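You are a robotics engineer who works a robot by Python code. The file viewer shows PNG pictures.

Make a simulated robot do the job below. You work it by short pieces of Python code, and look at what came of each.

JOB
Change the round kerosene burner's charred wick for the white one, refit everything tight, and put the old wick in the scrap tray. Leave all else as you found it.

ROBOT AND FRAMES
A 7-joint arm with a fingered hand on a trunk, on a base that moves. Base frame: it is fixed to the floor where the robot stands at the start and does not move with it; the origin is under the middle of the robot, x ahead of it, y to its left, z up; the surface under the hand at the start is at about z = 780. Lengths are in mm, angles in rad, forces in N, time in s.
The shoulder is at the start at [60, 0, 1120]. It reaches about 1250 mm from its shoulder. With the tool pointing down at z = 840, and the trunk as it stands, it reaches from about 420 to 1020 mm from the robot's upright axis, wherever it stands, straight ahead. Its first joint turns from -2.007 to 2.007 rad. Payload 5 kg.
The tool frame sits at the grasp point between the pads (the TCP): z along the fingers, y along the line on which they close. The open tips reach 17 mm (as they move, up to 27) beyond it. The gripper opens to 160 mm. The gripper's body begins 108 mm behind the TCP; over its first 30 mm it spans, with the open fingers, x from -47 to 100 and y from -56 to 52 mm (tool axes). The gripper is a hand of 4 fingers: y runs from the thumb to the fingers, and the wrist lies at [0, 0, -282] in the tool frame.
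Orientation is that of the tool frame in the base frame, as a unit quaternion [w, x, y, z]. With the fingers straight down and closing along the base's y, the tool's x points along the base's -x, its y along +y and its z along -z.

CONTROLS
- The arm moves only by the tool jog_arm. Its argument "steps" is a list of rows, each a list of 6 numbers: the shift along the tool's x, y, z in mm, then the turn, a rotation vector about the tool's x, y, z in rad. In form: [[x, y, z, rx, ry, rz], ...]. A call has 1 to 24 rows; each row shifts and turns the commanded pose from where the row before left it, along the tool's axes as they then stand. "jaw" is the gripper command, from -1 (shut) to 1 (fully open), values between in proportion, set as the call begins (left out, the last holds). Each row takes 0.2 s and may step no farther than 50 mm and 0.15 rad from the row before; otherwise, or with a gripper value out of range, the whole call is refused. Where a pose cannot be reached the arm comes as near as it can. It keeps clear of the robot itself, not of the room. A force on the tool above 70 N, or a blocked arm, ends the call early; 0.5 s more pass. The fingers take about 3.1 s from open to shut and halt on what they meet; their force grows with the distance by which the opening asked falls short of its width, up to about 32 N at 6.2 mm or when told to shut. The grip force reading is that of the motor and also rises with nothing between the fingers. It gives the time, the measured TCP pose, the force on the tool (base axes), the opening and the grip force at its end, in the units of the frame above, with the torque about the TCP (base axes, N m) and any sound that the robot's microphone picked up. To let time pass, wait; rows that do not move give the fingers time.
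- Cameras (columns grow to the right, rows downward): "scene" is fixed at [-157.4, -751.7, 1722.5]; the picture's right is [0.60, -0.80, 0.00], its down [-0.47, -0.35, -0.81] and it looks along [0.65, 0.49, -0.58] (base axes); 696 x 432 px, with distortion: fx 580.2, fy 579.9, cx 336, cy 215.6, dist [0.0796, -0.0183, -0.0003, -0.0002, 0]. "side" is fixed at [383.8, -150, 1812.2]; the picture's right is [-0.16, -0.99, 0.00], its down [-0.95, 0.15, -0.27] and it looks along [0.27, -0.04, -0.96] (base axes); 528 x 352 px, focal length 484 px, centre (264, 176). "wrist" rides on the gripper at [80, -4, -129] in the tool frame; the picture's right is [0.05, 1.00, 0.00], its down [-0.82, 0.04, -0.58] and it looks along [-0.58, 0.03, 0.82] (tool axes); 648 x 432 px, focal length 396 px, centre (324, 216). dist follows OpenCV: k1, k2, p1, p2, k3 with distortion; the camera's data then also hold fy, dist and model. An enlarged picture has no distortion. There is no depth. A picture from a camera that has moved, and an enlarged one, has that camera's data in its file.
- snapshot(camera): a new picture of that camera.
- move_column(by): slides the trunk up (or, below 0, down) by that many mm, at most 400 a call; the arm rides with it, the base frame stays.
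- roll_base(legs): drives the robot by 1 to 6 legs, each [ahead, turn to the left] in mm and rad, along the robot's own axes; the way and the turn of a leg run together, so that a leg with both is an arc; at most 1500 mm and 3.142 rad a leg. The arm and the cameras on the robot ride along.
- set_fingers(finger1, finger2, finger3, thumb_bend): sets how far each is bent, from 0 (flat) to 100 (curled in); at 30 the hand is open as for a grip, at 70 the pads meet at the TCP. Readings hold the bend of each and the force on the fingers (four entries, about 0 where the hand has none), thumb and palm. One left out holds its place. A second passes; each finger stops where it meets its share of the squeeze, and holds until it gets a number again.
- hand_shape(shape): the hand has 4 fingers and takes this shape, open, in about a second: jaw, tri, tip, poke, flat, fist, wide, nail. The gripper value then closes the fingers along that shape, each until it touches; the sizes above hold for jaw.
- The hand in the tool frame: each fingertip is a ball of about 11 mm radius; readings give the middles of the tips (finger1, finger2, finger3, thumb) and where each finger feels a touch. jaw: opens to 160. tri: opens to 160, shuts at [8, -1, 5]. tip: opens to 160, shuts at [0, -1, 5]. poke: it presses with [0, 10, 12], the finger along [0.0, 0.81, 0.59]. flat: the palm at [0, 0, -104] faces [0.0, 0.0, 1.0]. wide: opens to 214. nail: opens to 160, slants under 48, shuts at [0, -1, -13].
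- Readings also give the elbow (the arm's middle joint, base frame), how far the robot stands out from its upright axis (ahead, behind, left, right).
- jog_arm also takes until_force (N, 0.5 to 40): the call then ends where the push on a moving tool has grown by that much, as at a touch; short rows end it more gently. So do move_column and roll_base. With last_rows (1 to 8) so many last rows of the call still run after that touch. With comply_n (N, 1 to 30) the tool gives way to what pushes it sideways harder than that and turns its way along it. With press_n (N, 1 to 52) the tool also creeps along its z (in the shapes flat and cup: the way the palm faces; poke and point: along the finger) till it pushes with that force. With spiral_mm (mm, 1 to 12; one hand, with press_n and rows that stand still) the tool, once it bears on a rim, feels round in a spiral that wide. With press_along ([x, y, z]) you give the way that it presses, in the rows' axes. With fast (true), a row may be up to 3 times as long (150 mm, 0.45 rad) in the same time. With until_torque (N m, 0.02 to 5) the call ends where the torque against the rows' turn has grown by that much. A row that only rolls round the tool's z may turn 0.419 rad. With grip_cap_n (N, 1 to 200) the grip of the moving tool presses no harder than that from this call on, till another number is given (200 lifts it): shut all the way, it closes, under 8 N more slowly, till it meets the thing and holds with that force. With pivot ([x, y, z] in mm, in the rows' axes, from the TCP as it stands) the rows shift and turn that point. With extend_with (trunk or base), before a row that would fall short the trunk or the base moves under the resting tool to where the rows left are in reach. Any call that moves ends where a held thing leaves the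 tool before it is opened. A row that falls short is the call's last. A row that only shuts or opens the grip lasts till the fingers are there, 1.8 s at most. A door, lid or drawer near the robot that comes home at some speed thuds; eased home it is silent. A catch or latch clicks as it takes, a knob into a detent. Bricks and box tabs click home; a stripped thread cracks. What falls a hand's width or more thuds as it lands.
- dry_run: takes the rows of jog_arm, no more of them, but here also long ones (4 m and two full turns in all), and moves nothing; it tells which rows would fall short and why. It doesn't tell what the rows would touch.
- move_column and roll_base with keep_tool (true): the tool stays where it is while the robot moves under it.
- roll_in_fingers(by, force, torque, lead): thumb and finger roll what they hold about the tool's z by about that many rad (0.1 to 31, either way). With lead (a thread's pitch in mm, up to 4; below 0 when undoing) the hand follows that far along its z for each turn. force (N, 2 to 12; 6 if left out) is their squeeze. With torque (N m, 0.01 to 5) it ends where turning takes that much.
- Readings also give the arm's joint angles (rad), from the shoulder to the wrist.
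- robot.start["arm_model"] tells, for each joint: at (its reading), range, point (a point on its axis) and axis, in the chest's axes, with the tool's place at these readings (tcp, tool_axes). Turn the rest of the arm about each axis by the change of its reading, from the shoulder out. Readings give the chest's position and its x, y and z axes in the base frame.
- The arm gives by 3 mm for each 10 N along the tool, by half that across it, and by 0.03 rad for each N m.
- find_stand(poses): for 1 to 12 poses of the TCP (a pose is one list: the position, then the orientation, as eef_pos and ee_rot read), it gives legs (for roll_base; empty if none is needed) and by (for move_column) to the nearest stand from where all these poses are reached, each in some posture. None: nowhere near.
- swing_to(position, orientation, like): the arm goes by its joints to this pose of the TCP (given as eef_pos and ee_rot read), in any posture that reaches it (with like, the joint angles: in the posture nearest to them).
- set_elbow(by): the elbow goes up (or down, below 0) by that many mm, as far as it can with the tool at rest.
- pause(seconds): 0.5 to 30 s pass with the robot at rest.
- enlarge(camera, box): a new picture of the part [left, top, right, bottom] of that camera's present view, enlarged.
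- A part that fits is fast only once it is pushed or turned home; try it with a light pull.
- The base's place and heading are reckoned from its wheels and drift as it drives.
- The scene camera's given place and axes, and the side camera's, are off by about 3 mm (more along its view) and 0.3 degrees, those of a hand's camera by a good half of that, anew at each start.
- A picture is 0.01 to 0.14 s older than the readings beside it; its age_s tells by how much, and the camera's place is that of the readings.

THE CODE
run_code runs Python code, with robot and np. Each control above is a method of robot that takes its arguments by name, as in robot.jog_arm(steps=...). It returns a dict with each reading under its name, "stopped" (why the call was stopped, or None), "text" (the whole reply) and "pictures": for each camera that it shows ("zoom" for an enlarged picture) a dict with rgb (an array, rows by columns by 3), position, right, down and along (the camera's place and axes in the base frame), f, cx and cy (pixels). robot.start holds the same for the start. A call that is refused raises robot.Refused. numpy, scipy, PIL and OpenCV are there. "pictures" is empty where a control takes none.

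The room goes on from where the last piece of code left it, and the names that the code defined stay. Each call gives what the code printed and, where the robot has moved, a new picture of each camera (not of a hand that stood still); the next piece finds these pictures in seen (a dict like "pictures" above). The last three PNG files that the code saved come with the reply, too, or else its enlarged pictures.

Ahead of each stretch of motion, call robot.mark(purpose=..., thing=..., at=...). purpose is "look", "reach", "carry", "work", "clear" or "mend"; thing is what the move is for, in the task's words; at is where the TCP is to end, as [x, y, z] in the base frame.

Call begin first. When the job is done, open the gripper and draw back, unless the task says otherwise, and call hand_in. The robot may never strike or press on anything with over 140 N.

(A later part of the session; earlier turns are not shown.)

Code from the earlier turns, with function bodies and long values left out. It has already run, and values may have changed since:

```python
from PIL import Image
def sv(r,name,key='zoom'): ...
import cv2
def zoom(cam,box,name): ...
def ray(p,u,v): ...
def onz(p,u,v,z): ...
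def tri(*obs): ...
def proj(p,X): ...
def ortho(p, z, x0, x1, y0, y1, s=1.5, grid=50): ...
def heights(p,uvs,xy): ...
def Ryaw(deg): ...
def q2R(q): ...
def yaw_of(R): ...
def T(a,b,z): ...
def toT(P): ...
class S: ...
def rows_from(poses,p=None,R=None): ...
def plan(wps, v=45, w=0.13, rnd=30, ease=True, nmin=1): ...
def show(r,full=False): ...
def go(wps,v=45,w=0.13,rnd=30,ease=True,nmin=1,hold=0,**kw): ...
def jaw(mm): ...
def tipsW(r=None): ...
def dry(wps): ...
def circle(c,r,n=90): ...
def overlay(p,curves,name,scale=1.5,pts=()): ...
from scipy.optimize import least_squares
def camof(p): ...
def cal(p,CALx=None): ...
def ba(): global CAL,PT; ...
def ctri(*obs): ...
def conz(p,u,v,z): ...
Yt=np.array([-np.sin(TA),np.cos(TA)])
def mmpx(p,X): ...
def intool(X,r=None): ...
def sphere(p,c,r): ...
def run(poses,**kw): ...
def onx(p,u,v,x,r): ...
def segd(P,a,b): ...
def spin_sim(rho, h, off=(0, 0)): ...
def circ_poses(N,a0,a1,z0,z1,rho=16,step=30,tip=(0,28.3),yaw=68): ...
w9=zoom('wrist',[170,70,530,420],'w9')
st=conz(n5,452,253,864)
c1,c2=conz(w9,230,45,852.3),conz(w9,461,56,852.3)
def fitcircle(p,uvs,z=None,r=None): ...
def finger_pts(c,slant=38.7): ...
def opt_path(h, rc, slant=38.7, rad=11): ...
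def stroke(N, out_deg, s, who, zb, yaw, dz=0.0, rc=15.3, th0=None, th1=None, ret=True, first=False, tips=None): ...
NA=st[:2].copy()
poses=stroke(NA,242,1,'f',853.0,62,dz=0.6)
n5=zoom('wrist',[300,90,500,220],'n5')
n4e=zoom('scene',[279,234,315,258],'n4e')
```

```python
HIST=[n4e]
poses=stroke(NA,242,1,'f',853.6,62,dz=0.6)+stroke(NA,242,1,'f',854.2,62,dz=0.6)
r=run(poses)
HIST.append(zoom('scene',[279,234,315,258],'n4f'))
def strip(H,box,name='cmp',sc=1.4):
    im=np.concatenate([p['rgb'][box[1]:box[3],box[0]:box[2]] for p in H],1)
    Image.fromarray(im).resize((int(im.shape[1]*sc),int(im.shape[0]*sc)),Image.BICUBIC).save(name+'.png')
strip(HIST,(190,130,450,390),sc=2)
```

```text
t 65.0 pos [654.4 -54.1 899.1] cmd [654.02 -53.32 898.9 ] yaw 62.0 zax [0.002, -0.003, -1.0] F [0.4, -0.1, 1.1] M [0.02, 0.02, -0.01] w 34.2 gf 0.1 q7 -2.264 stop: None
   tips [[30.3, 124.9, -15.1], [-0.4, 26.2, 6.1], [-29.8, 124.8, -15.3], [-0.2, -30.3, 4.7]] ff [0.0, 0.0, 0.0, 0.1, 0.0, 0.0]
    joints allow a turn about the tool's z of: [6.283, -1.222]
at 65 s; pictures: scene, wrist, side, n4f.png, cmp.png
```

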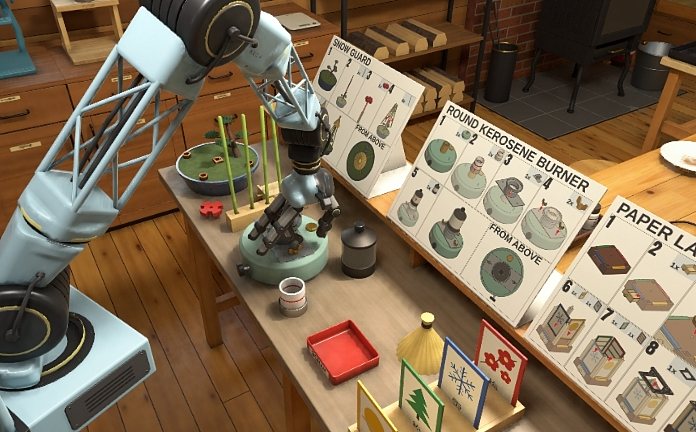

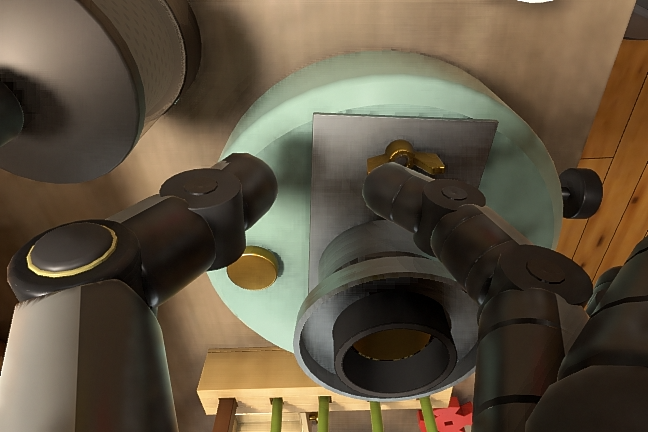

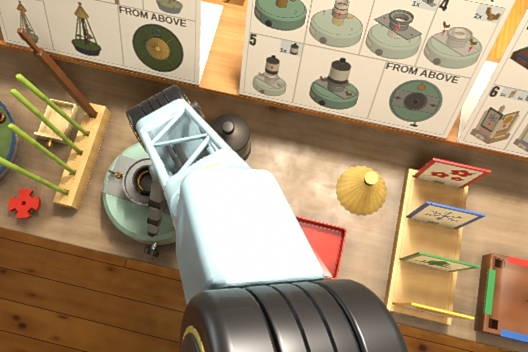

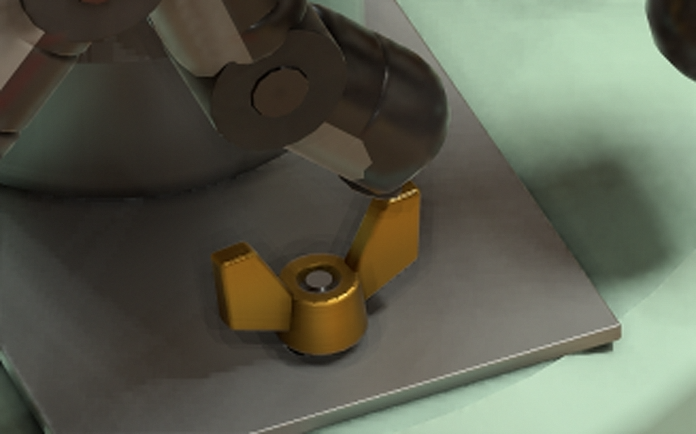

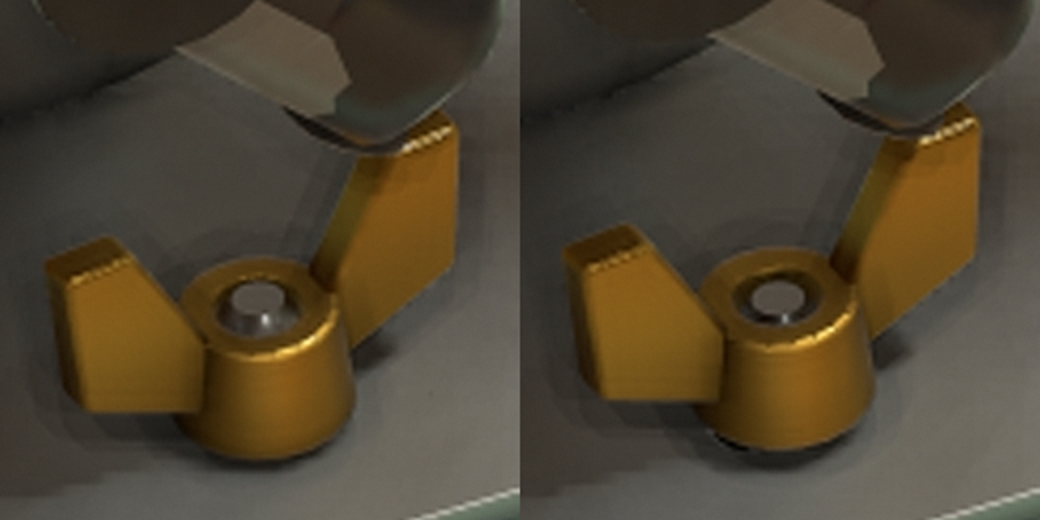

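```python
def shift(pa,pb,box,m=30):
    A=pa['rgb'].astype(np.float32); B=pb['rgb'].astype(np.float32)
    t=A[box[1]:box[3],box[0]:box[2]]; x0=max(box[0]-m,0); y0=max(box[1]-m,0)
    res=cv2.matchTemplate(B[y0:box[3]+m,x0:box[2]+m],t,cv2.TM_CCOEFF_NORMED); _,mx,_,(x,y)=cv2.minMaxLoc(res)
    def sub(a,b,c): return 0.5*(a-c)/(a-2*b+c)
    dx=sub(res[y,x-1],res[y,x],res[y,x+1]) if 0<x<res.shape[1]-1 else 0; dy=sub(res[y-1,x],res[y,x],res[y+1,x]) if 0<y<res.shape[0]-1 else 0
    return np.array([x0+x+dx-box[0],y0+y+dy-box[1],mx])
print(shift(HIST[0],HIST[1],(275,290,375,365)),shift(HIST[0],HIST[1],(540,290,640,370)))
upA=2.3
for i in range(3):
    zb=852.5+upA
    poses=stroke(NA,242,1,'f',zb,62,dz=0.5)+stroke(NA,242,1,'f',zb+0.5,62,dz=0.5)
    r=run(poses); HIST.append(zoom('scene',[279,234,315,258],'n4f'))
    o=int((upA-2.3)*5.3)
    d=shift(HIST[-2],HIST[-1],(275,285-o,375,358-o)); b=shift(HIST[-2],HIST[-1],(540,290,640,370)); print(d,b)
    if r['stopped'] or not(-7<d[1]<-3.8) or np.abs(b[:2]).max()>4 or abs(d[0])>2: break
    upA+=1
strip(HIST[1:],(190,130,450,390),sc=1.2); print(upA)
```

```text
[-0.31 -4.87  0.95] [ 0.01 -0.    1.  ]
t 69.9 pos [654.5 -53.5 901.1] cmd [652.9  -53.51 899.9 ] yaw 62.0 zax [0.002, -0.003, -1.0] F [0.6, -0.3, 0.8] M [-0.02, 0.01, -0.01] w 34.6 gf 0.1 q7 -2.262 stop: None
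   tips [[30.3, 124.9, -15.1], [-0.3, 27.4, 6.2], [-29.8, 124.8, -15.3], [-0.2, -30.3, 4.7]] ff [0.0, 0.0, 0.0, 0.1, 0.0, 0.0]
    joints allow a turn about the tool's z of: [6.283, -1.222]
[-0.73 -4.72  0.95] [ 0.06 -0.    1.  ]
t 74.7 pos [654.2 -53.5 901.5] cmd [654.   -53.99 901.  ] yaw 62.0 zax [0.005, -0.004, -1.0] F [-0.3, 1.0, 1.1] M [-0.01, -0.01, 0.05] w 34.1 gf 0.1 q7 -2.264 stop: None
   tips [[30.3, 124.9, -15.1], [0.3, 27.2, 6.9], [-29.8, 124.8, -15.3], [-0.2, -30.3, 4.7]] ff [0.0, 0.1, 0.1, 0.0, 0.0, 0.0]
    joints allow a turn about the tool's z of: [6.283, -1.222]
[ 0.56 -6.    0.94] [ 0.01 -0.    1.  ]
t 79.6 pos [652.7 -53.4 902.7] cmd [654.11 -53.36 902.7 ] yaw 62.0 zax [0.003, -0.001, -1.0] F [-0.2, 0.5, 0.2] M [-0.02, -0.05, -0.01] w 33.9 gf 0.2 q7 -2.265 stop: None
   tips [[30.3, 124.9, -15.1], [0.3, 27.2, 6.9], [-29.8, 124.8, -15.3], [-0.2, -30.3, 4.7]] ff [0.0, 0.0, 0.1, 0.0, 0.1, 0.0]
    joints allow a turn about the tool's z of: [6.283, -1.222]
[0.09 0.06 1.  ] [0.03 0.   1.  ]
4.3
at 80 s; pictures: scene, wrist, side, n4f.png, cmp.png
```

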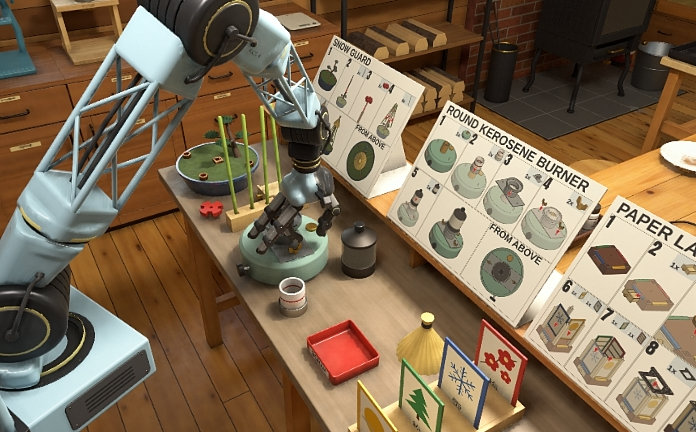

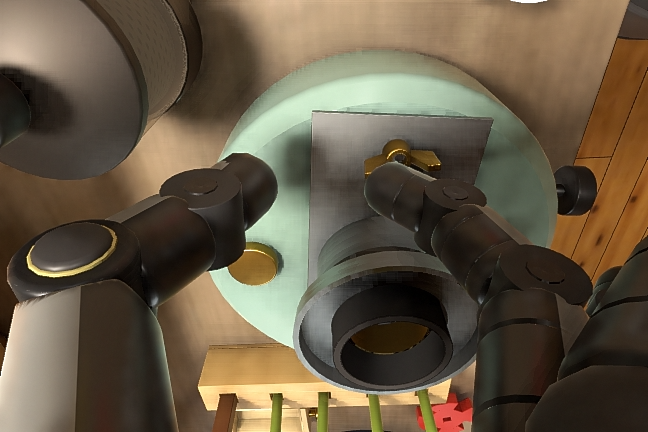

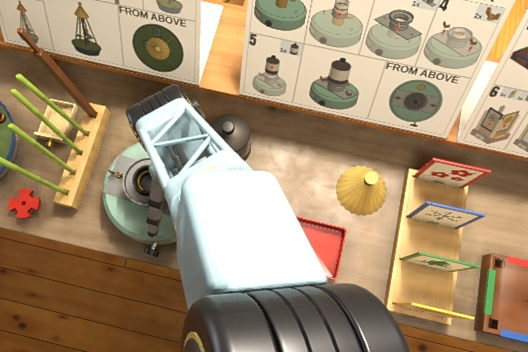

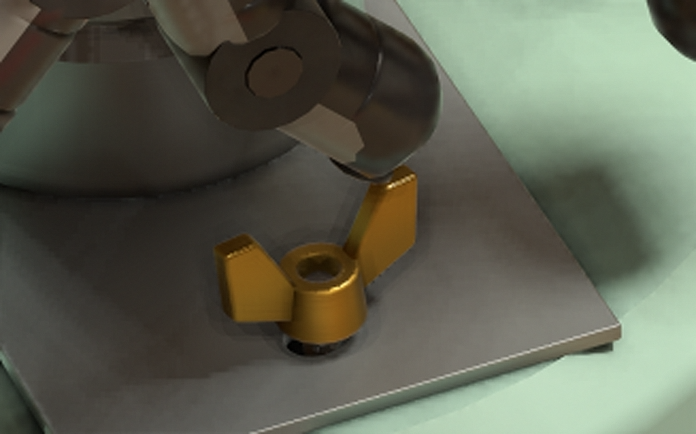

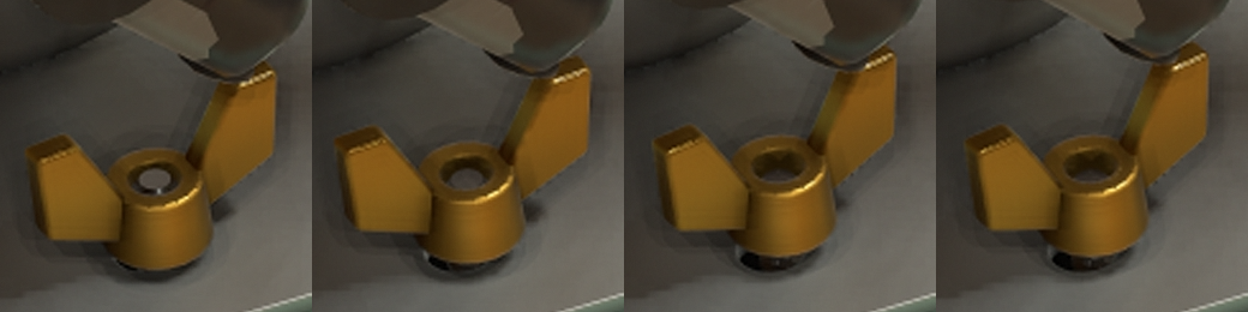

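```python
robot.mark(purpose='reach',thing='near wing nut',at=[NA[0],NA[1],877.5])
def over(N,yaw,z,c=(0,-1.0)): return np.r_[np.array(N[:2])-(Ryaw(yaw)@np.array([c[0],c[1],0]))[:2],z]
r=go([(over(NA,80,897),80)],v=12,hold=1,jaw=jaw(47))
n5=zoom('wrist',[240,95,400,205],'n5')
```

```text
t 81.2 pos [622.6 -34.2 898.1] cmd [622.1  -34.58 897.  ] yaw 80.0 zax [-0.001, 0.002, -1.0] F [0.1, 0.4, -1.1] M [0.0, -0.02, 0.03] w 46.8 gf 0.1 q7 -2.48 stop: None
   tips [[30.3, 124.9, -15.1], [0.2, 34.2, 6.4], [-29.8, 124.8, -15.3], [0.6, -35.1, 4.0]] ff [0.0, 0.1, 0.0, 0.1, 0.0, 0.1]
    joints allow a turn about the tool's z of: [6.283, -0.873]
at 81 s; pictures: scene, wrist, side, n5.png
```

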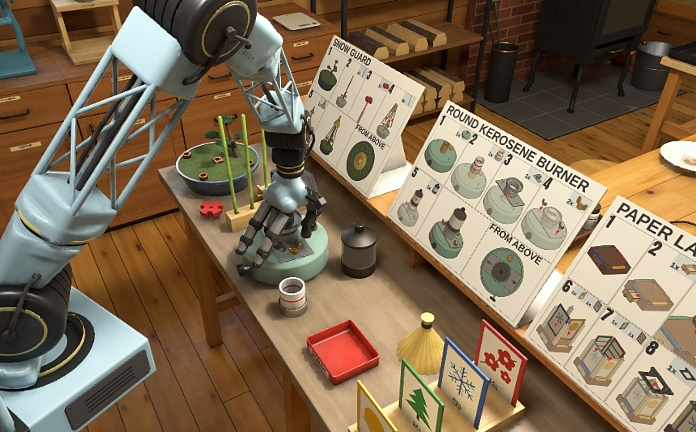

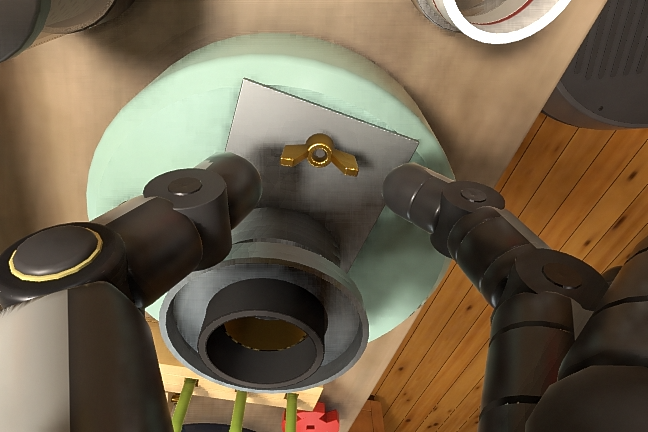

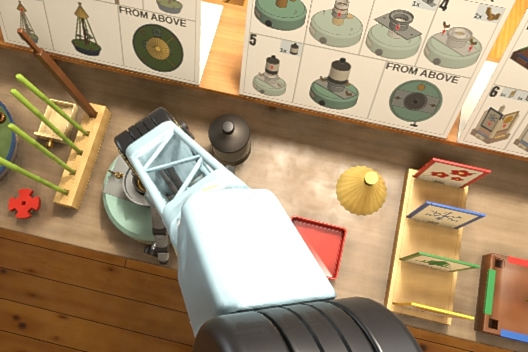

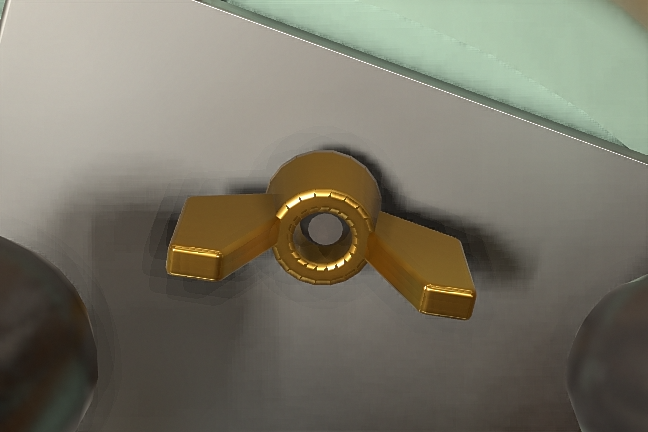

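```python
def nutfrom(p,a,b,z):
    A,B=conz(p,*a,z),conz(p,*b,z); m=(A+B)/2; ang=np.degrees(np.arctan2(*(B-A)[1::-1]))%360
    print('mid',m,'tool',intool(m),'span %.2f'%np.linalg.norm(A-B),'angle %.1f'%ang); return m,ang
m,ang=nutfrom(n5,(195,263),(447,302),877.3)
st=conz(n5,326,228,864); print(st,intool(st))
```

```text
mid [624.23 -34.96 877.3 ] tool [ 0.49 -1.77 20.8 ] span 27.62 angle 162.7
[623.85 -34.82 864.  ] [ 0.44 -1.39 34.1 ]
at 81 s; pictures: none, as the robot has not moved
```

```python
NA=np.array([623.8,-34.9]); pg=over(NA,72.7,877.0,c=(0,-0.5))
r=go([(pg+[0,0,10],72.7),(pg,72.7)],v=7,rnd=4)
r=go([(pg,72.7)],hold=5,jaw=-1,grip_cap_n=9)
n5=zoom('wrist',[240,125,400,235],'n5'); n4g=zoom('scene',[271,226,325,264],'n4g')
```

```text
t 82.7 pos [623.  -34.1 876.2] cmd [623.32 -34.75 877.  ] yaw 72.8 zax [0.0, 0.003, -1.0] F [0.9, 0.5, 0.4] M [0.01, 0.01, -0.02] w 46.8 gf 0.1 q7 -2.347 stop: None
   tips [[30.3, 124.9, -15.1], [0.2, 34.2, 6.4], [-29.8, 124.8, -15.3], [0.6, -35.1, 4.0]] ff [0.0, 0.0, 0.0, 0.1, 0.0, 0.1]
    joints allow a turn about the tool's z of: [6.283, -1.047]
t 85.0 pos [622.5 -34.1 876.3] cmd [623.32 -34.75 877.  ] yaw 72.8 zax [0.0, 0.003, -1.0] F [-1.2, 0.7, 0.1] M [0.0, 0.0, 0.03] w 28.7 gf 9.1 q7 -2.349 stop: None
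   tips [[29.5, 97.2, 3.4], [-0.6, 22.8, 5.9], [-29.6, 98.8, 3.1], [-0.7, -27.3, 3.9]] ff [0.0, 9.0, 0.1, 0.0, 6.9, 0.0]
    mean force: [-1.13, 0.07, -0.04] | touch: [-, [0.7, 16.4, 6.2], -, [-0.1, -16.6, 3.1]] | joints allow a turn about the tool's z of: [6.283, -1.047]
at 85 s; pictures: scene, wrist, side, n5.png, n4g.png
```

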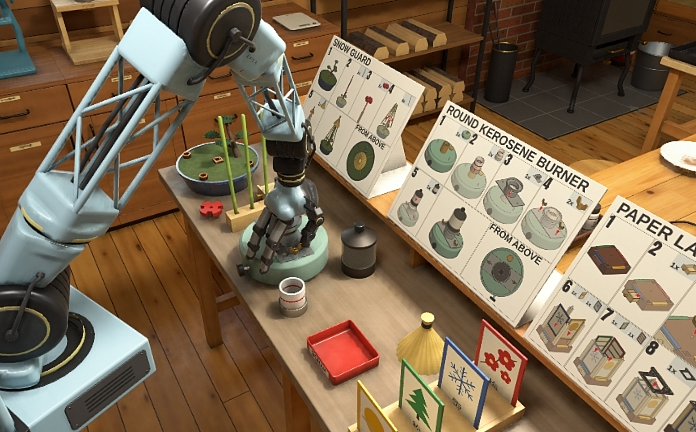

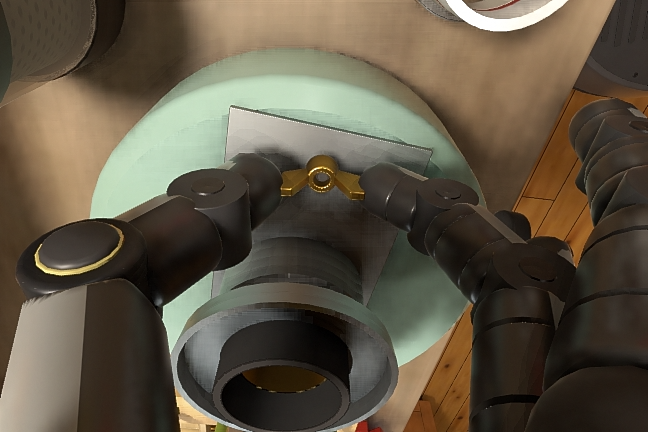

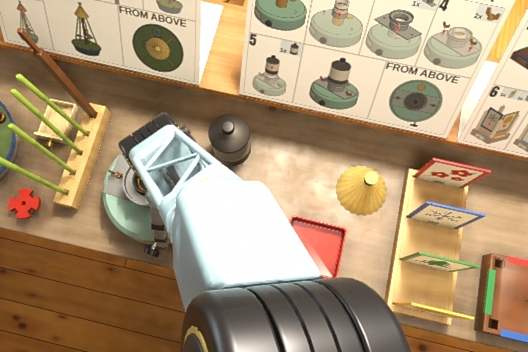

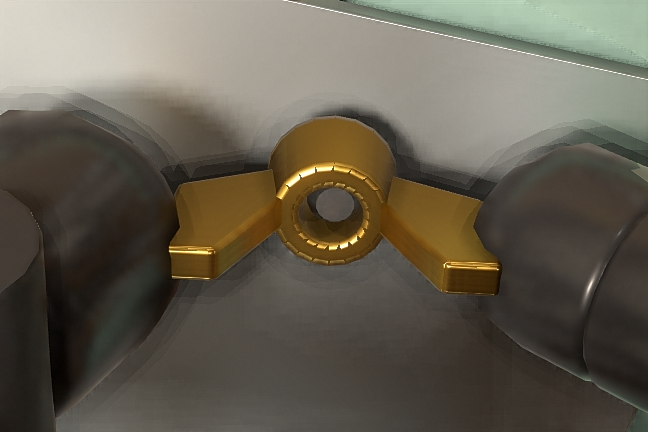

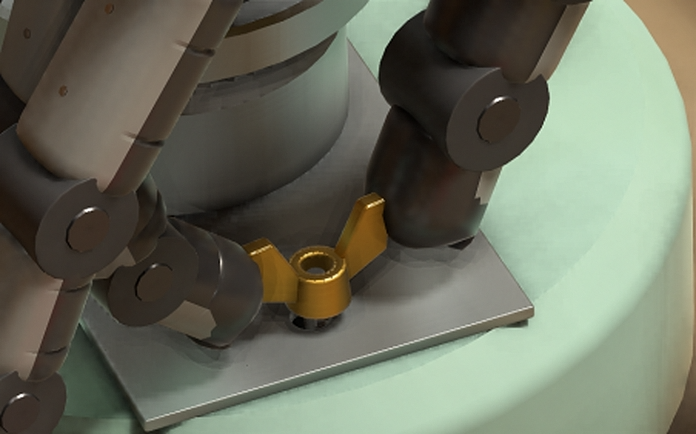

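```python
PN1=T(-40,-245,0)
robot.mark(purpose='carry',thing='near wing nut',at=[PN1[0],PN1[1],800])
p1=pg+np.r_[0.8*Ryaw(72.7)[:2,1],0]
r=go([(p1+[0,0,2],72.7),(p1+[0,0,16],72.7)],v=2.5,rnd=1,until_force=3)
n5=zoom('wrist',[240,125,400,235],'n5'); n4g=zoom('scene',[271,222,325,262],'n4g')
```

```text
t 87.0 pos [622.7 -34.7 892.7] cmd [622.56 -34.51 893.  ] yaw 72.8 zax [0.002, 0.001, -1.0] F [0.9, -0.5, -1.0] M [-0.04, -0.01, 0.0] w 27.7 gf 8.8 q7 -2.368 stop: None
   tips [[30.1, 94.7, 5.6], [-0.6, 22.8, 5.9], [-30.5, 95.2, 3.3], [0.0, -27.6, 4.3]] ff [0.0, 8.1, 0.0, 0.1, 7.9, 0.1]
    touch: [-, [-0.4, 16.0, 5.9], -, [0.0, -18.5, 3.6]] | joints allow a turn about the tool's z of: [6.283, -1.047]
at 87 s; pictures: scene, wrist, side, n5.png, n4g.png
```

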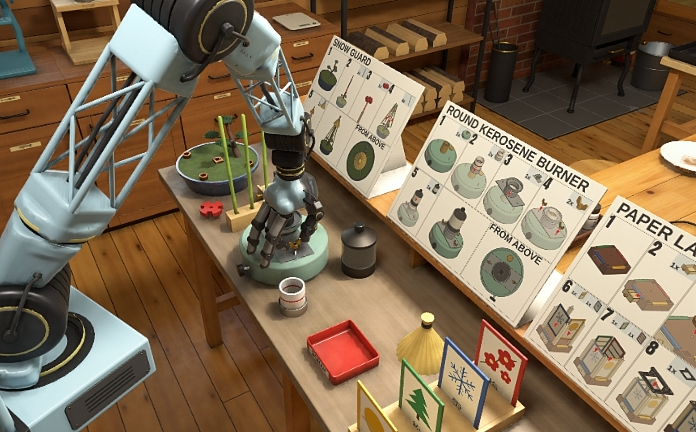

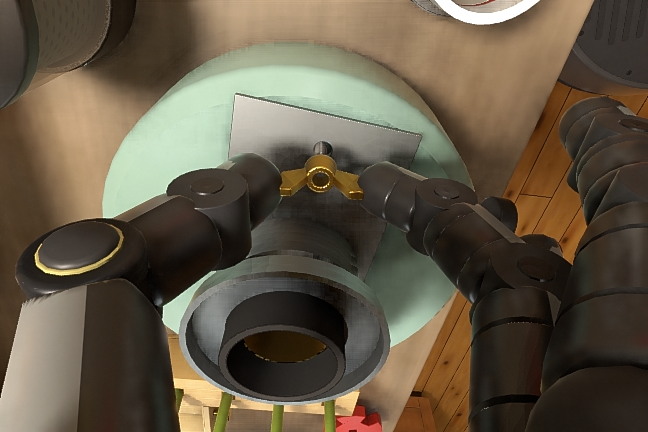

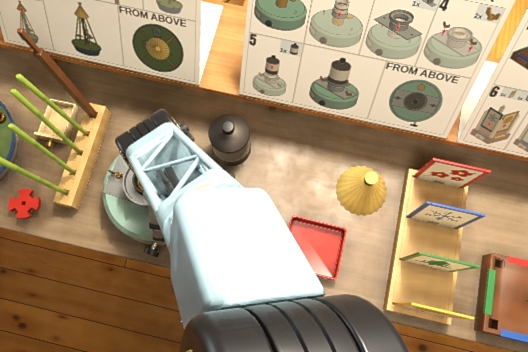

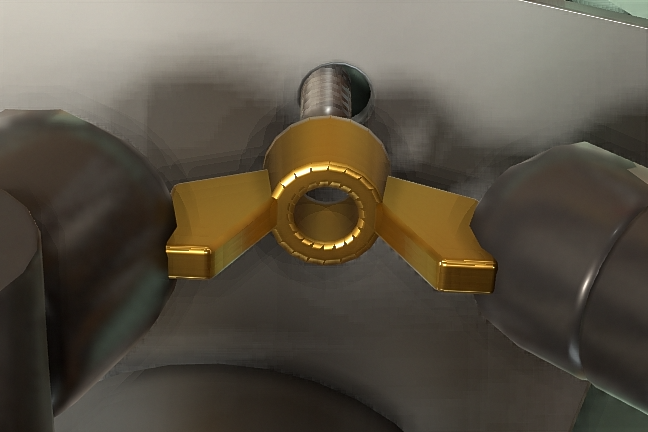

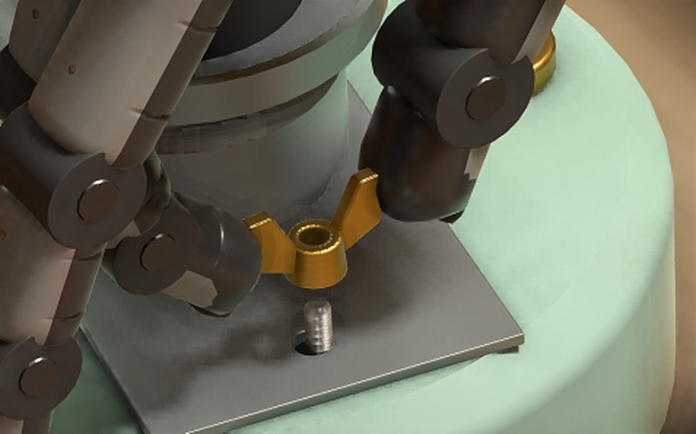

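```python
n_held=n5; r_held=S.last
PN1=T(-40,-256,0)
robot.mark(purpose='carry',thing='near wing nut',at=[PN1[0],PN1[1],801])
r=go([(np.r_[S.p[:2]-20*Yt,905],72),(PN1+[0,0,900],68),(PN1+[0,0,812],68)],v=35,rnd=30)
n5=zoom('wrist',[240,125,400,235],'n5'); n4g=zoom('scene',[275,265,365,345],'n4g')
```

```text
t 89.5 pos [ 535.7 -189.2  812. ] cmd [ 535.9  -189.11  812.  ] yaw 68.2 zax [-0.004, -0.001, -1.0] F [-0.8, -0.4, 0.2] M [0.01, -0.01, 0.0] w 28.7 gf 9.4 q7 -2.464 stop: None
   tips [[30.1, 94.7, 5.6], [-0.6, 22.8, 5.9], [-30.5, 95.2, 3.3], [0.0, -27.6, 4.3]] ff [0.0, 8.2, 0.1, 0.0, 8.1, 0.0]
    touch: [-, [0.6, 16.0, 5.8], -, [-0.3, -17.4, 3.3]] | joints allow a turn about the tool's z of: [6.283, -0.873]
at 90 s; pictures: scene, wrist, side, n5.png, n4g.png
```

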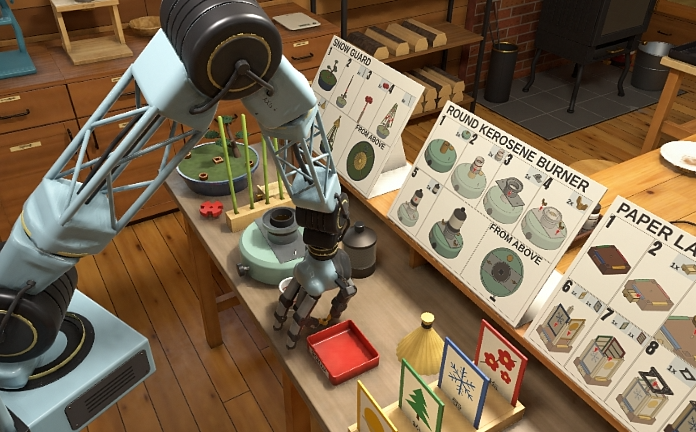

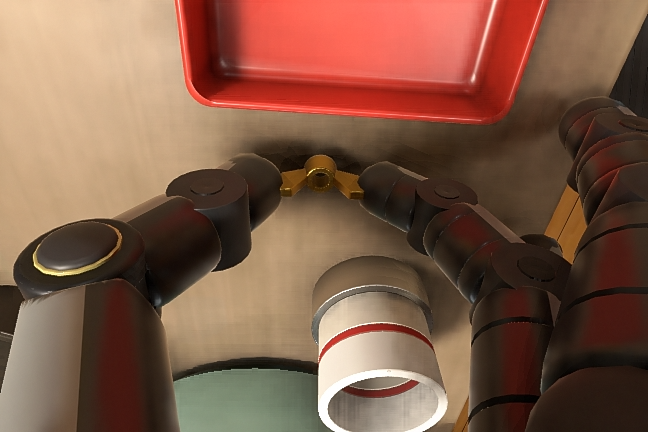

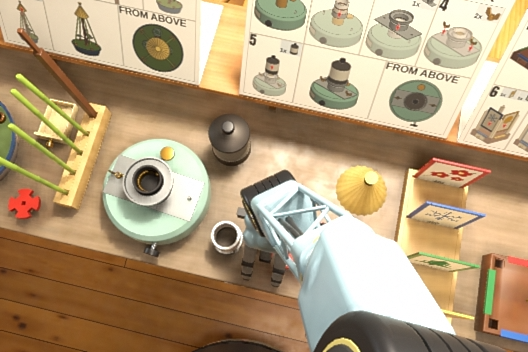

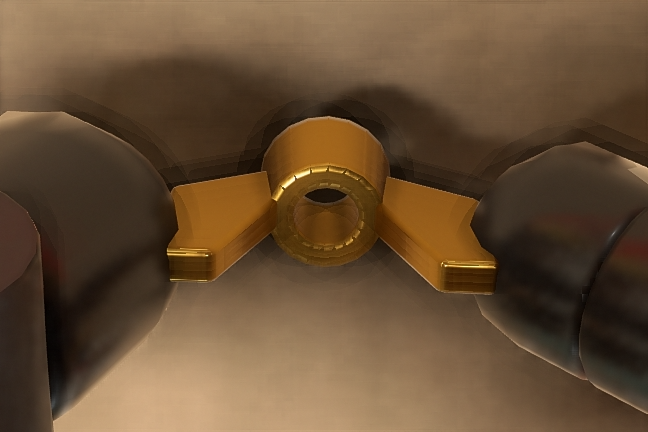

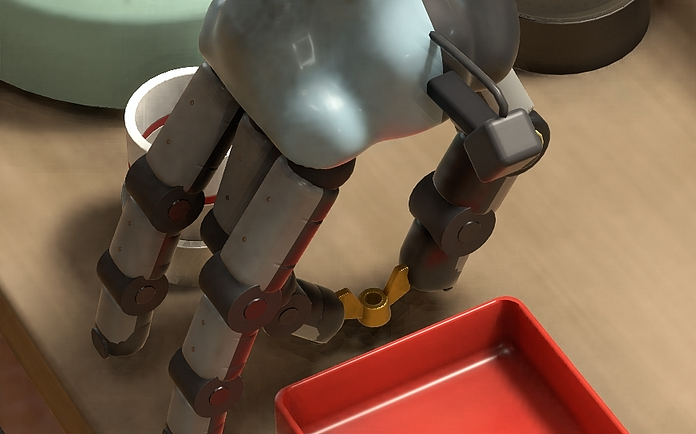

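```python
t4=zoom('side',[95,135,215,225],'t4'); wk1=zoom('wrist',[280,240,480,432],'wk1')
r=go([(PN1+[0,0,795],68)],v=2,ease=False,until_force=1.8)
n5=zoom('wrist',[240,125,400,235],'n5')
```

```text
t 91.8 pos [ 535.8 -189.5  798.6] cmd [ 535.9  -189.11  798.6 ] yaw 68.2 zax [-0.004, -0.001, -1.0] F [0.9, -0.1, 1.8] M [0.0, 0.0, 0.01] w 29.0 gf 8.8 q7 -2.442 stop: stopped in row 9: the force on the tool changed by as much as was asked; the commanded pose now lies on the row's line, as far along as the tool got
   tips [[30.1, 94.7, 5.6], [-0.6, 22.8, 5.9], [-30.5, 95.2, 3.3], [-0.2, -28.1, 3.3]] ff [0.0, 8.5, 0.0, 0.0, 8.2, 0.1]
    touch: [-, [0.1, 16.0, 5.6], -, [0.2, -17.8, 2.8]] | joints allow a turn about the tool's z of: [6.283, -0.873] | stopped in row 9: the force on the tool changed by as much as was asked; the commanded pose now lies on the row's line, as far along as the tool got
at 92 s; pictures: scene, wrist, side, t4.png, wk1.png, n5.png
```

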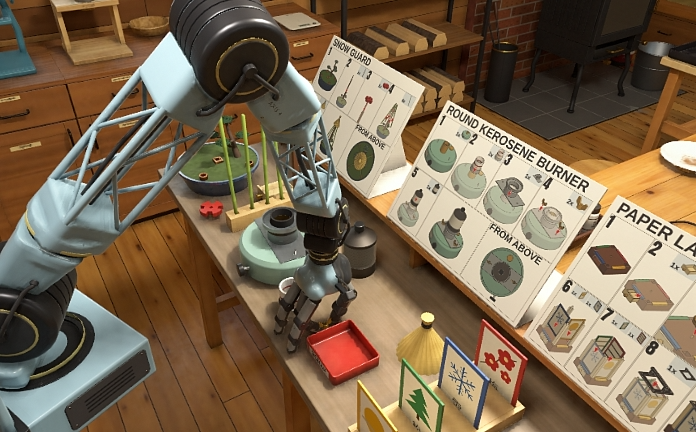

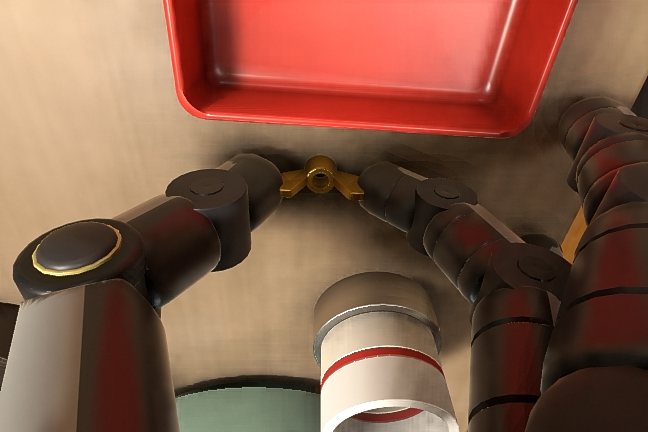

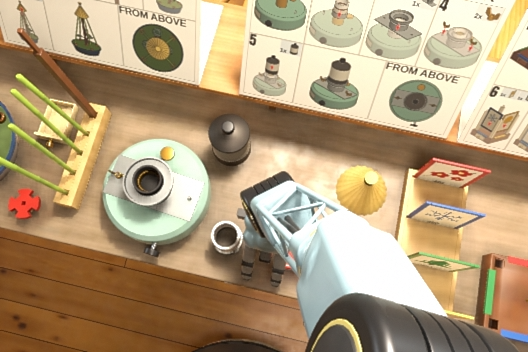

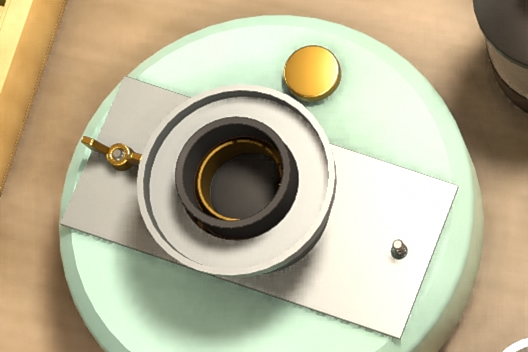

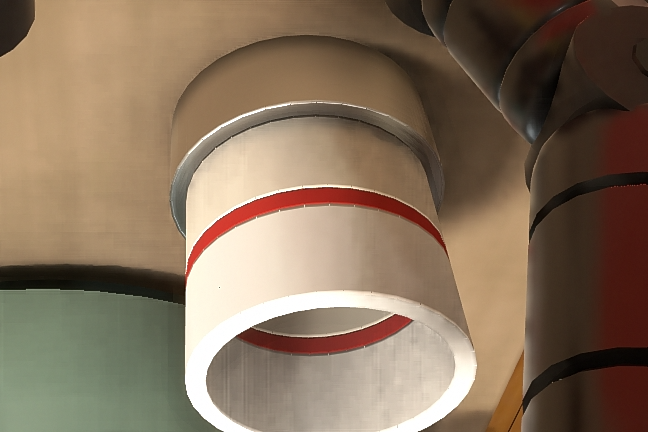

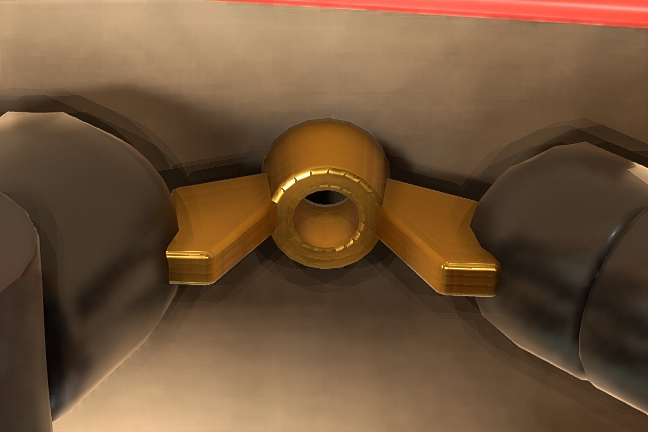

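```python
sa=conz(t4,398,243,866); sb=conz(t4,118,154,866); print(sa,sb,np.linalg.norm(sa-sb))
NB=sb[:2]+(NA-sa[:2]); print(NB,np.degrees(np.arctan2(*(NB-NA)[::-1])))
nut1=dict(p=S.p.copy(),meas=S.last['eef_pos'],yaw=68)
robot.mark(purpose='clear',thing='near wing nut',at=[PN1[0],PN1[1],880])
r=go([(S.p,68)],jaw=jaw(46))
n5=zoom('wrist',[240,125,400,235],'n5'); nut1['pic']=n5; nut1['r']=r
if r['grip_width']>42:
    robot.mark(purpose='reach',thing='far wing nut',at=[NB[0],NB[1],873])
    r=go([(PN1+[0,0,900],68),(T(-20,-90,962),62),(over(NB,47,962),47),(over(NB,47,900),47)],v=40,rnd=30)
    n6=zoom('wrist',[240,95,400,205],'n6')
```

```text
[621.22 -36.   866.  ] [691.32 102.23 866.  ] 154.98925446566358
[693.9  103.33] 63.11109953244989
t 94.0 pos [ 535.2 -188.7  799.3] cmd [ 535.9  -189.11  798.6 ] yaw 68.2 zax [-0.002, -0.001, -1.0] F [-0.2, -1.1, 0.3] M [-0.03, 0.0, -0.01] w 47.9 gf 0.0 q7 -2.44 stop: None
   tips [[29.6, 119.9, -10.6], [0.3, 34.7, 5.8], [-30.6, 124.4, -14.8], [0.0, -36.9, 4.1]] ff [0.0, 0.0, 0.0, 0.1, 0.1, 0.1]
    mean force: [0.09, -0.28, 0.53] | joints allow a turn about the tool's z of: [6.283, -0.873]
t 97.6 pos [691.9 105.8 899.8] cmd [693.16 104.01 900.  ] yaw 47.1 zax [-0.002, -0.001, -1.0] F [0.2, -0.4, -0.2] M [0.02, 0.0, -0.02] w 48.0 gf 0.0 q7 -1.794 stop: None
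   tips [[29.4, 124.7, -13.7], [0.3, 34.7, 5.8], [-30.6, 124.4, -14.8], [0.0, -36.9, 4.1]] ff [0.0, 0.0, 0.0, 0.0, 0.1, 0.0]
    joints allow a turn about the tool's z of: [6.109, -1.571]
at 98 s; pictures: scene, wrist, side, n5.png, n6.png
```

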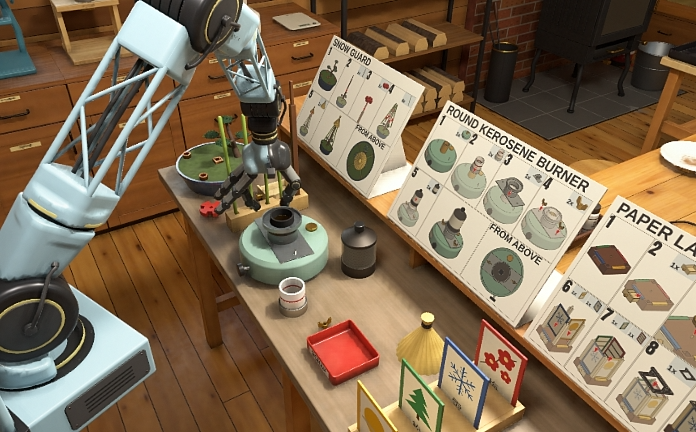

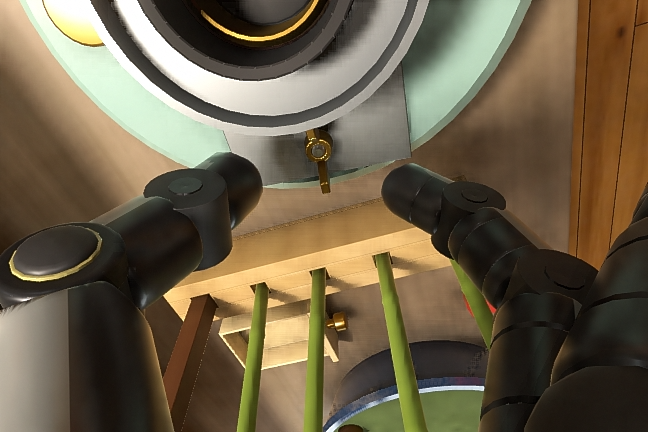

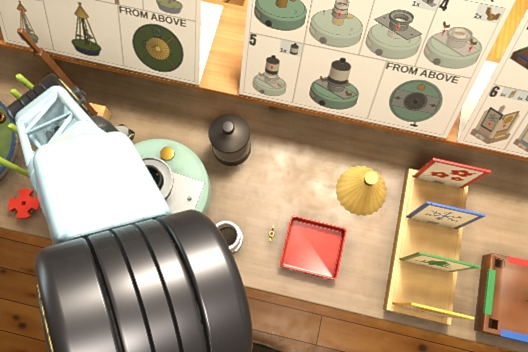

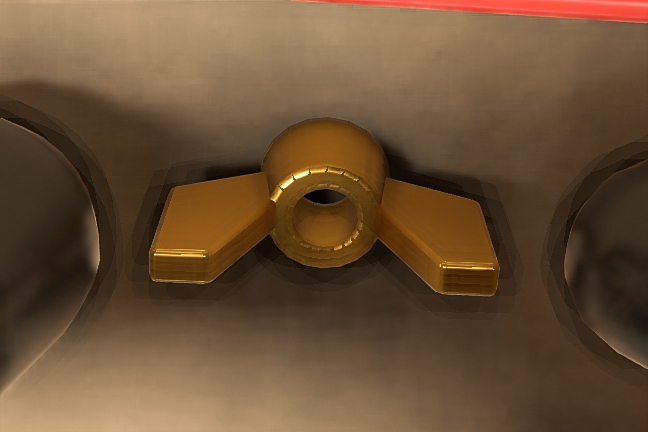

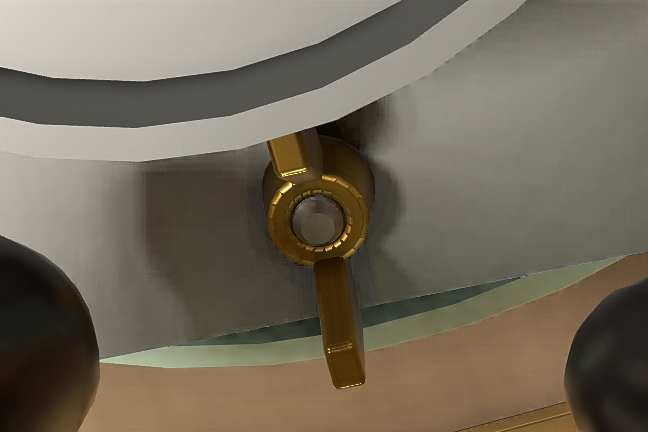

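```python
st=conz(n6,317,228,864); print(st,intool(st)); wt=conz(n6,346,368,873); print(np.degrees(np.arctan2(*(wt-st)[1::-1])),np.linalg.norm((wt-st)[:2]))
NB=st[:2].copy()
pg=over(NB,47,872.8,c=(0,-0.8))
robot.mark(purpose='reach',thing='far wing nut',at=pg.tolist())
r=go([(pg+[0,0,12],47),(pg,47)],v=5,rnd=4,jaw=jaw(20),until_force=3)
n6=zoom('wrist',[240,125,400,235],'n6'); S0=zoom('scene',[225,185,335,290],'S0')
```

```text
[694.24 102.6  864.  ] [ 0.69 -3.92 35.8 ]
63.56433244274023 13.958406603750877
t 99.7 pos [692.7 103.7 873.2] cmd [693.65 103.15 872.8 ] yaw 47.1 zax [-0.002, -0.001, -1.0] F [-0.4, 0.3, -0.3] M [-0.04, 0.02, 0.0] w 19.1 gf 0.0 q7 -1.777 stop: None
   tips [[29.9, 124.1, -14.8], [0.0, 19.8, 5.4], [-30.0, 121.7, -11.8], [-0.1, -21.7, 4.2]] ff [0.0, 0.0, 0.0, 0.0, 0.0, 0.1]
    joints allow a turn about the tool's z of: [6.109, -1.571]
at 100 s; pictures: scene, wrist, side, n6.png, S0.png
```

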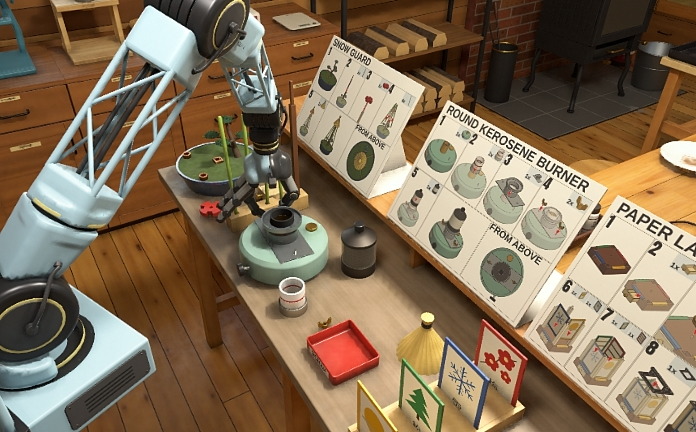

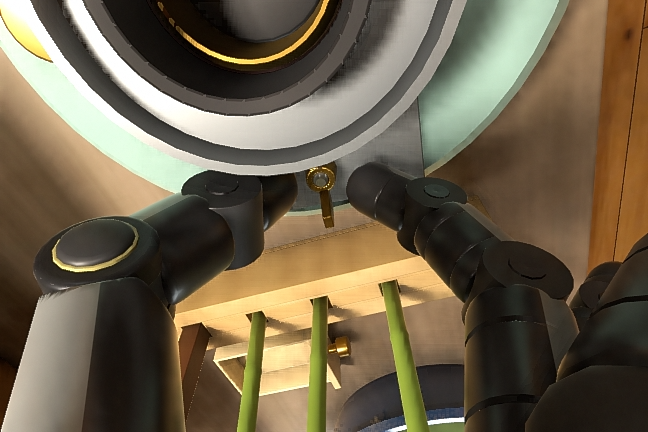

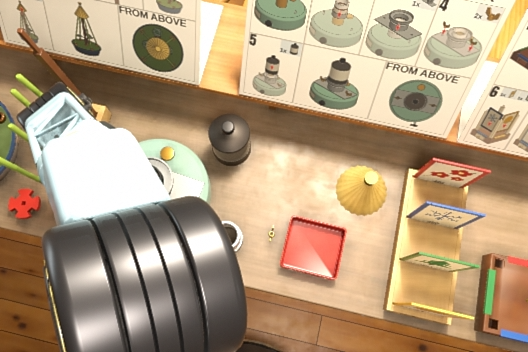

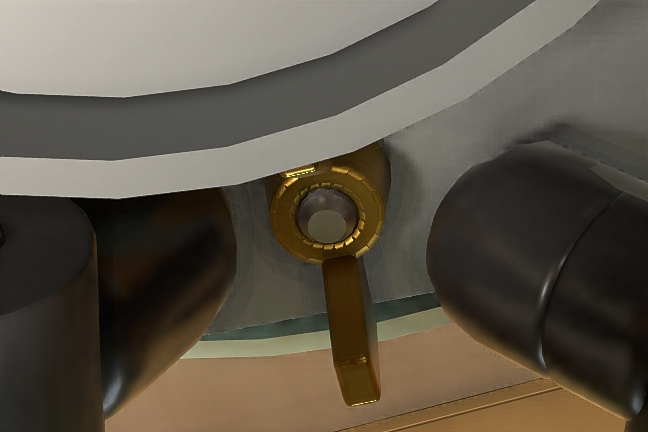

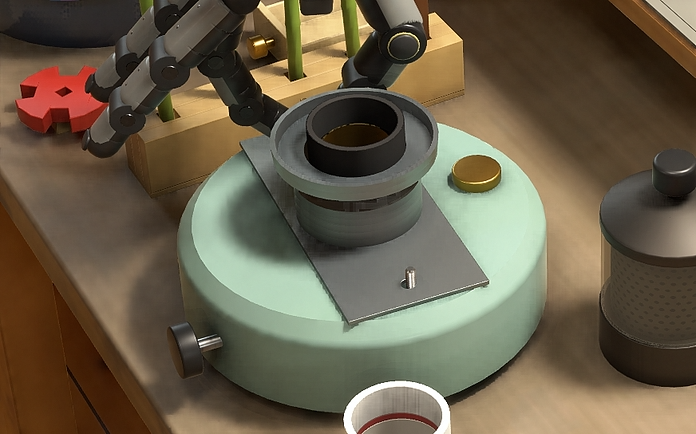

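```python
st=conz(n6,326,226,864); print(st,intool(st))
robot.mark(purpose='work',thing='far wing nut',at=pg.tolist())
r=go([(pg,47)],hold=3,jaw=-1,grip_cap_n=14)
n7=zoom('wrist',[240,125,400,235],'n7')
```

```text
[695.31 103.35 864.  ] [-1.54 -2.16  9.2 ]
t 101.6 pos [694.2 104.1 875.6] cmd [693.65 103.15 872.8 ] yaw 47.1 zax [-0.001, 0.002, -1.0] F [-1.7, 1.5, 5.3] M [0.06, 0.02, 0.03] w 3.1 gf 9.1 q7 -1.778 stop: None
   tips [[30.0, 109.4, -3.3], [-0.2, 7.2, 4.5], [-30.3, 109.9, -4.2], [-0.5, -11.9, 3.0]] ff [0.0, 6.3, 0.0, 0.1, 4.3, 0.1]
    mean force: [-0.24, 0.43, 2.55] | touch: [-, [1.3, 4.8, 13.0], -, [4.2, -5.8, 9.3]] | joints allow a turn about the tool's z of: [6.109, -1.571]
at 102 s; pictures: scene, wrist, side, n7.png
```

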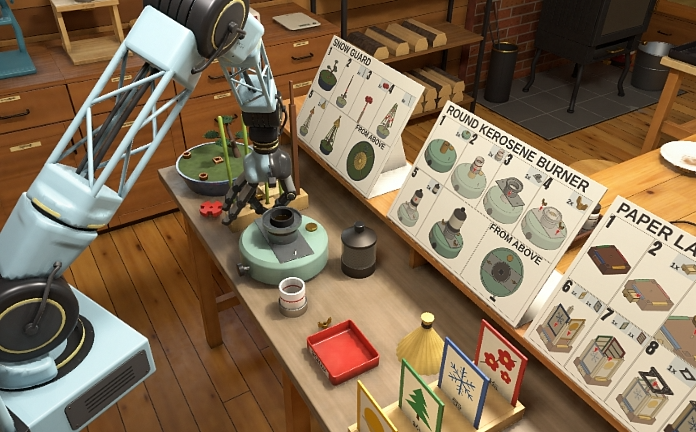

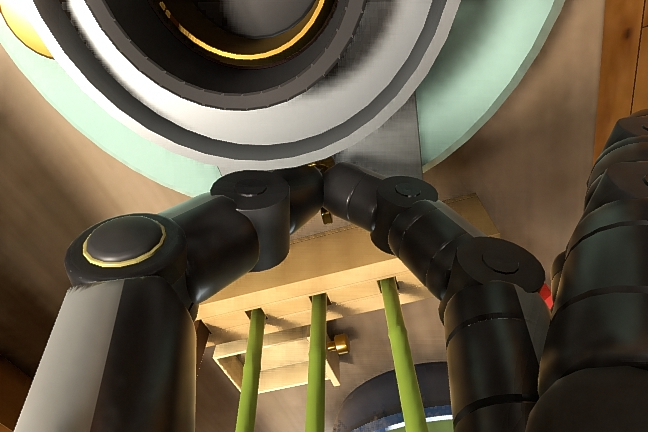

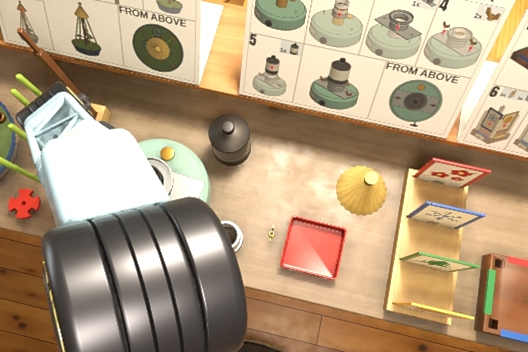

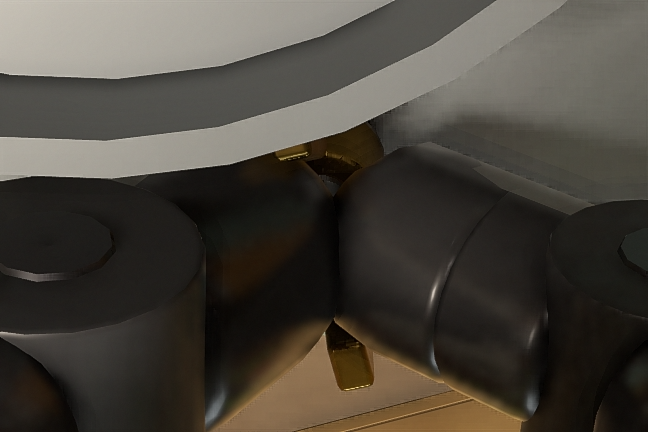

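```python
r=show(robot.set_fingers(finger1=0,finger3=0))
NB=np.array([694.9,103.0])
def turn_about(N,y0,y1,z0,z1=None,step=5,c=None):
    c=((np.r_[N,0]-np.r_[S.p[:2],0])@Ryaw(y0))[:2] if c is None else c
    n=max(1,int(np.ceil(abs(y1-y0)/step))); z1=z0 if z1 is None else z1
    return [(over(N,y0+(y1-y0)*i/n,z0+(z1-z0)*i/n,c),Ryaw(y0+(y1-y0)*i/n)) for i in range(1,n+1)]
if r['fingertips'][0][1]>115:
    r=run(turn_about(NB,47,92,873.3,c=(0,-1.5)),until_force=12)
    n7=zoom('wrist',[240,125,400,235],'n7'); S1=zoom('scene',[225,185,335,290],'S1')
    print(shift(S0,S1,(150,300,240,390)),shift(S0,S1,(440,140,520,200)),shift(S0,S1,(330,260,500,340)))
```

```text
t 102.5 pos [693.9 104.5 875.7] cmd [693.65 103.15 872.8 ] yaw 47.1 zax [-0.001, 0.002, -1.0] F [-1.6, 2.5, 6.0] M [0.0, 0.04, -0.01] w 113.3 gf 5.3 q7 -1.778 stop: None
   tips [[29.3, 115.6, -6.6], [-0.2, 7.2, 4.5], [-29.7, 123.6, -14.0], [0.3, -9.7, 1.5]] ff [0.0, 6.1, 0.0, 0.0, 4.5, 0.0]
    mean force: [-1.72, 2.4, 5.37] | touch: [-, [1.3, 4.6, 14.6], -, [3.5, -8.1, 10.1]]
t 104.8 pos [691.6 105.6 875.5] cmd [693.4  102.95 873.3 ] yaw 91.9 zax [-0.003, -0.003, -1.0] F [-3.0, 0.7, 4.1] M [-0.01, 0.03, -0.03] w 113.7 gf 5.9 q7 -2.424 stop: None
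   tips [[30.1, 117.2, -8.3], [-0.2, 7.2, 4.5], [-30.7, 123.0, -12.9], [-0.1, -8.5, 2.1]] ff [0.0, 7.0, 0.0, 0.0, 4.3, 0.0]
    touch: [-, [1.7, 4.5, 15.6], -, [-2.4, -7.2, 11.5]] | joints allow a turn about the tool's z of: [6.283, -0.873]
[ 0.05 -0.01  0.98] [0.04 0.   1.  ] [ 0.03 -0.    0.99]
at 105 s; pictures: scene, wrist, side, n7.png, S1.png
```

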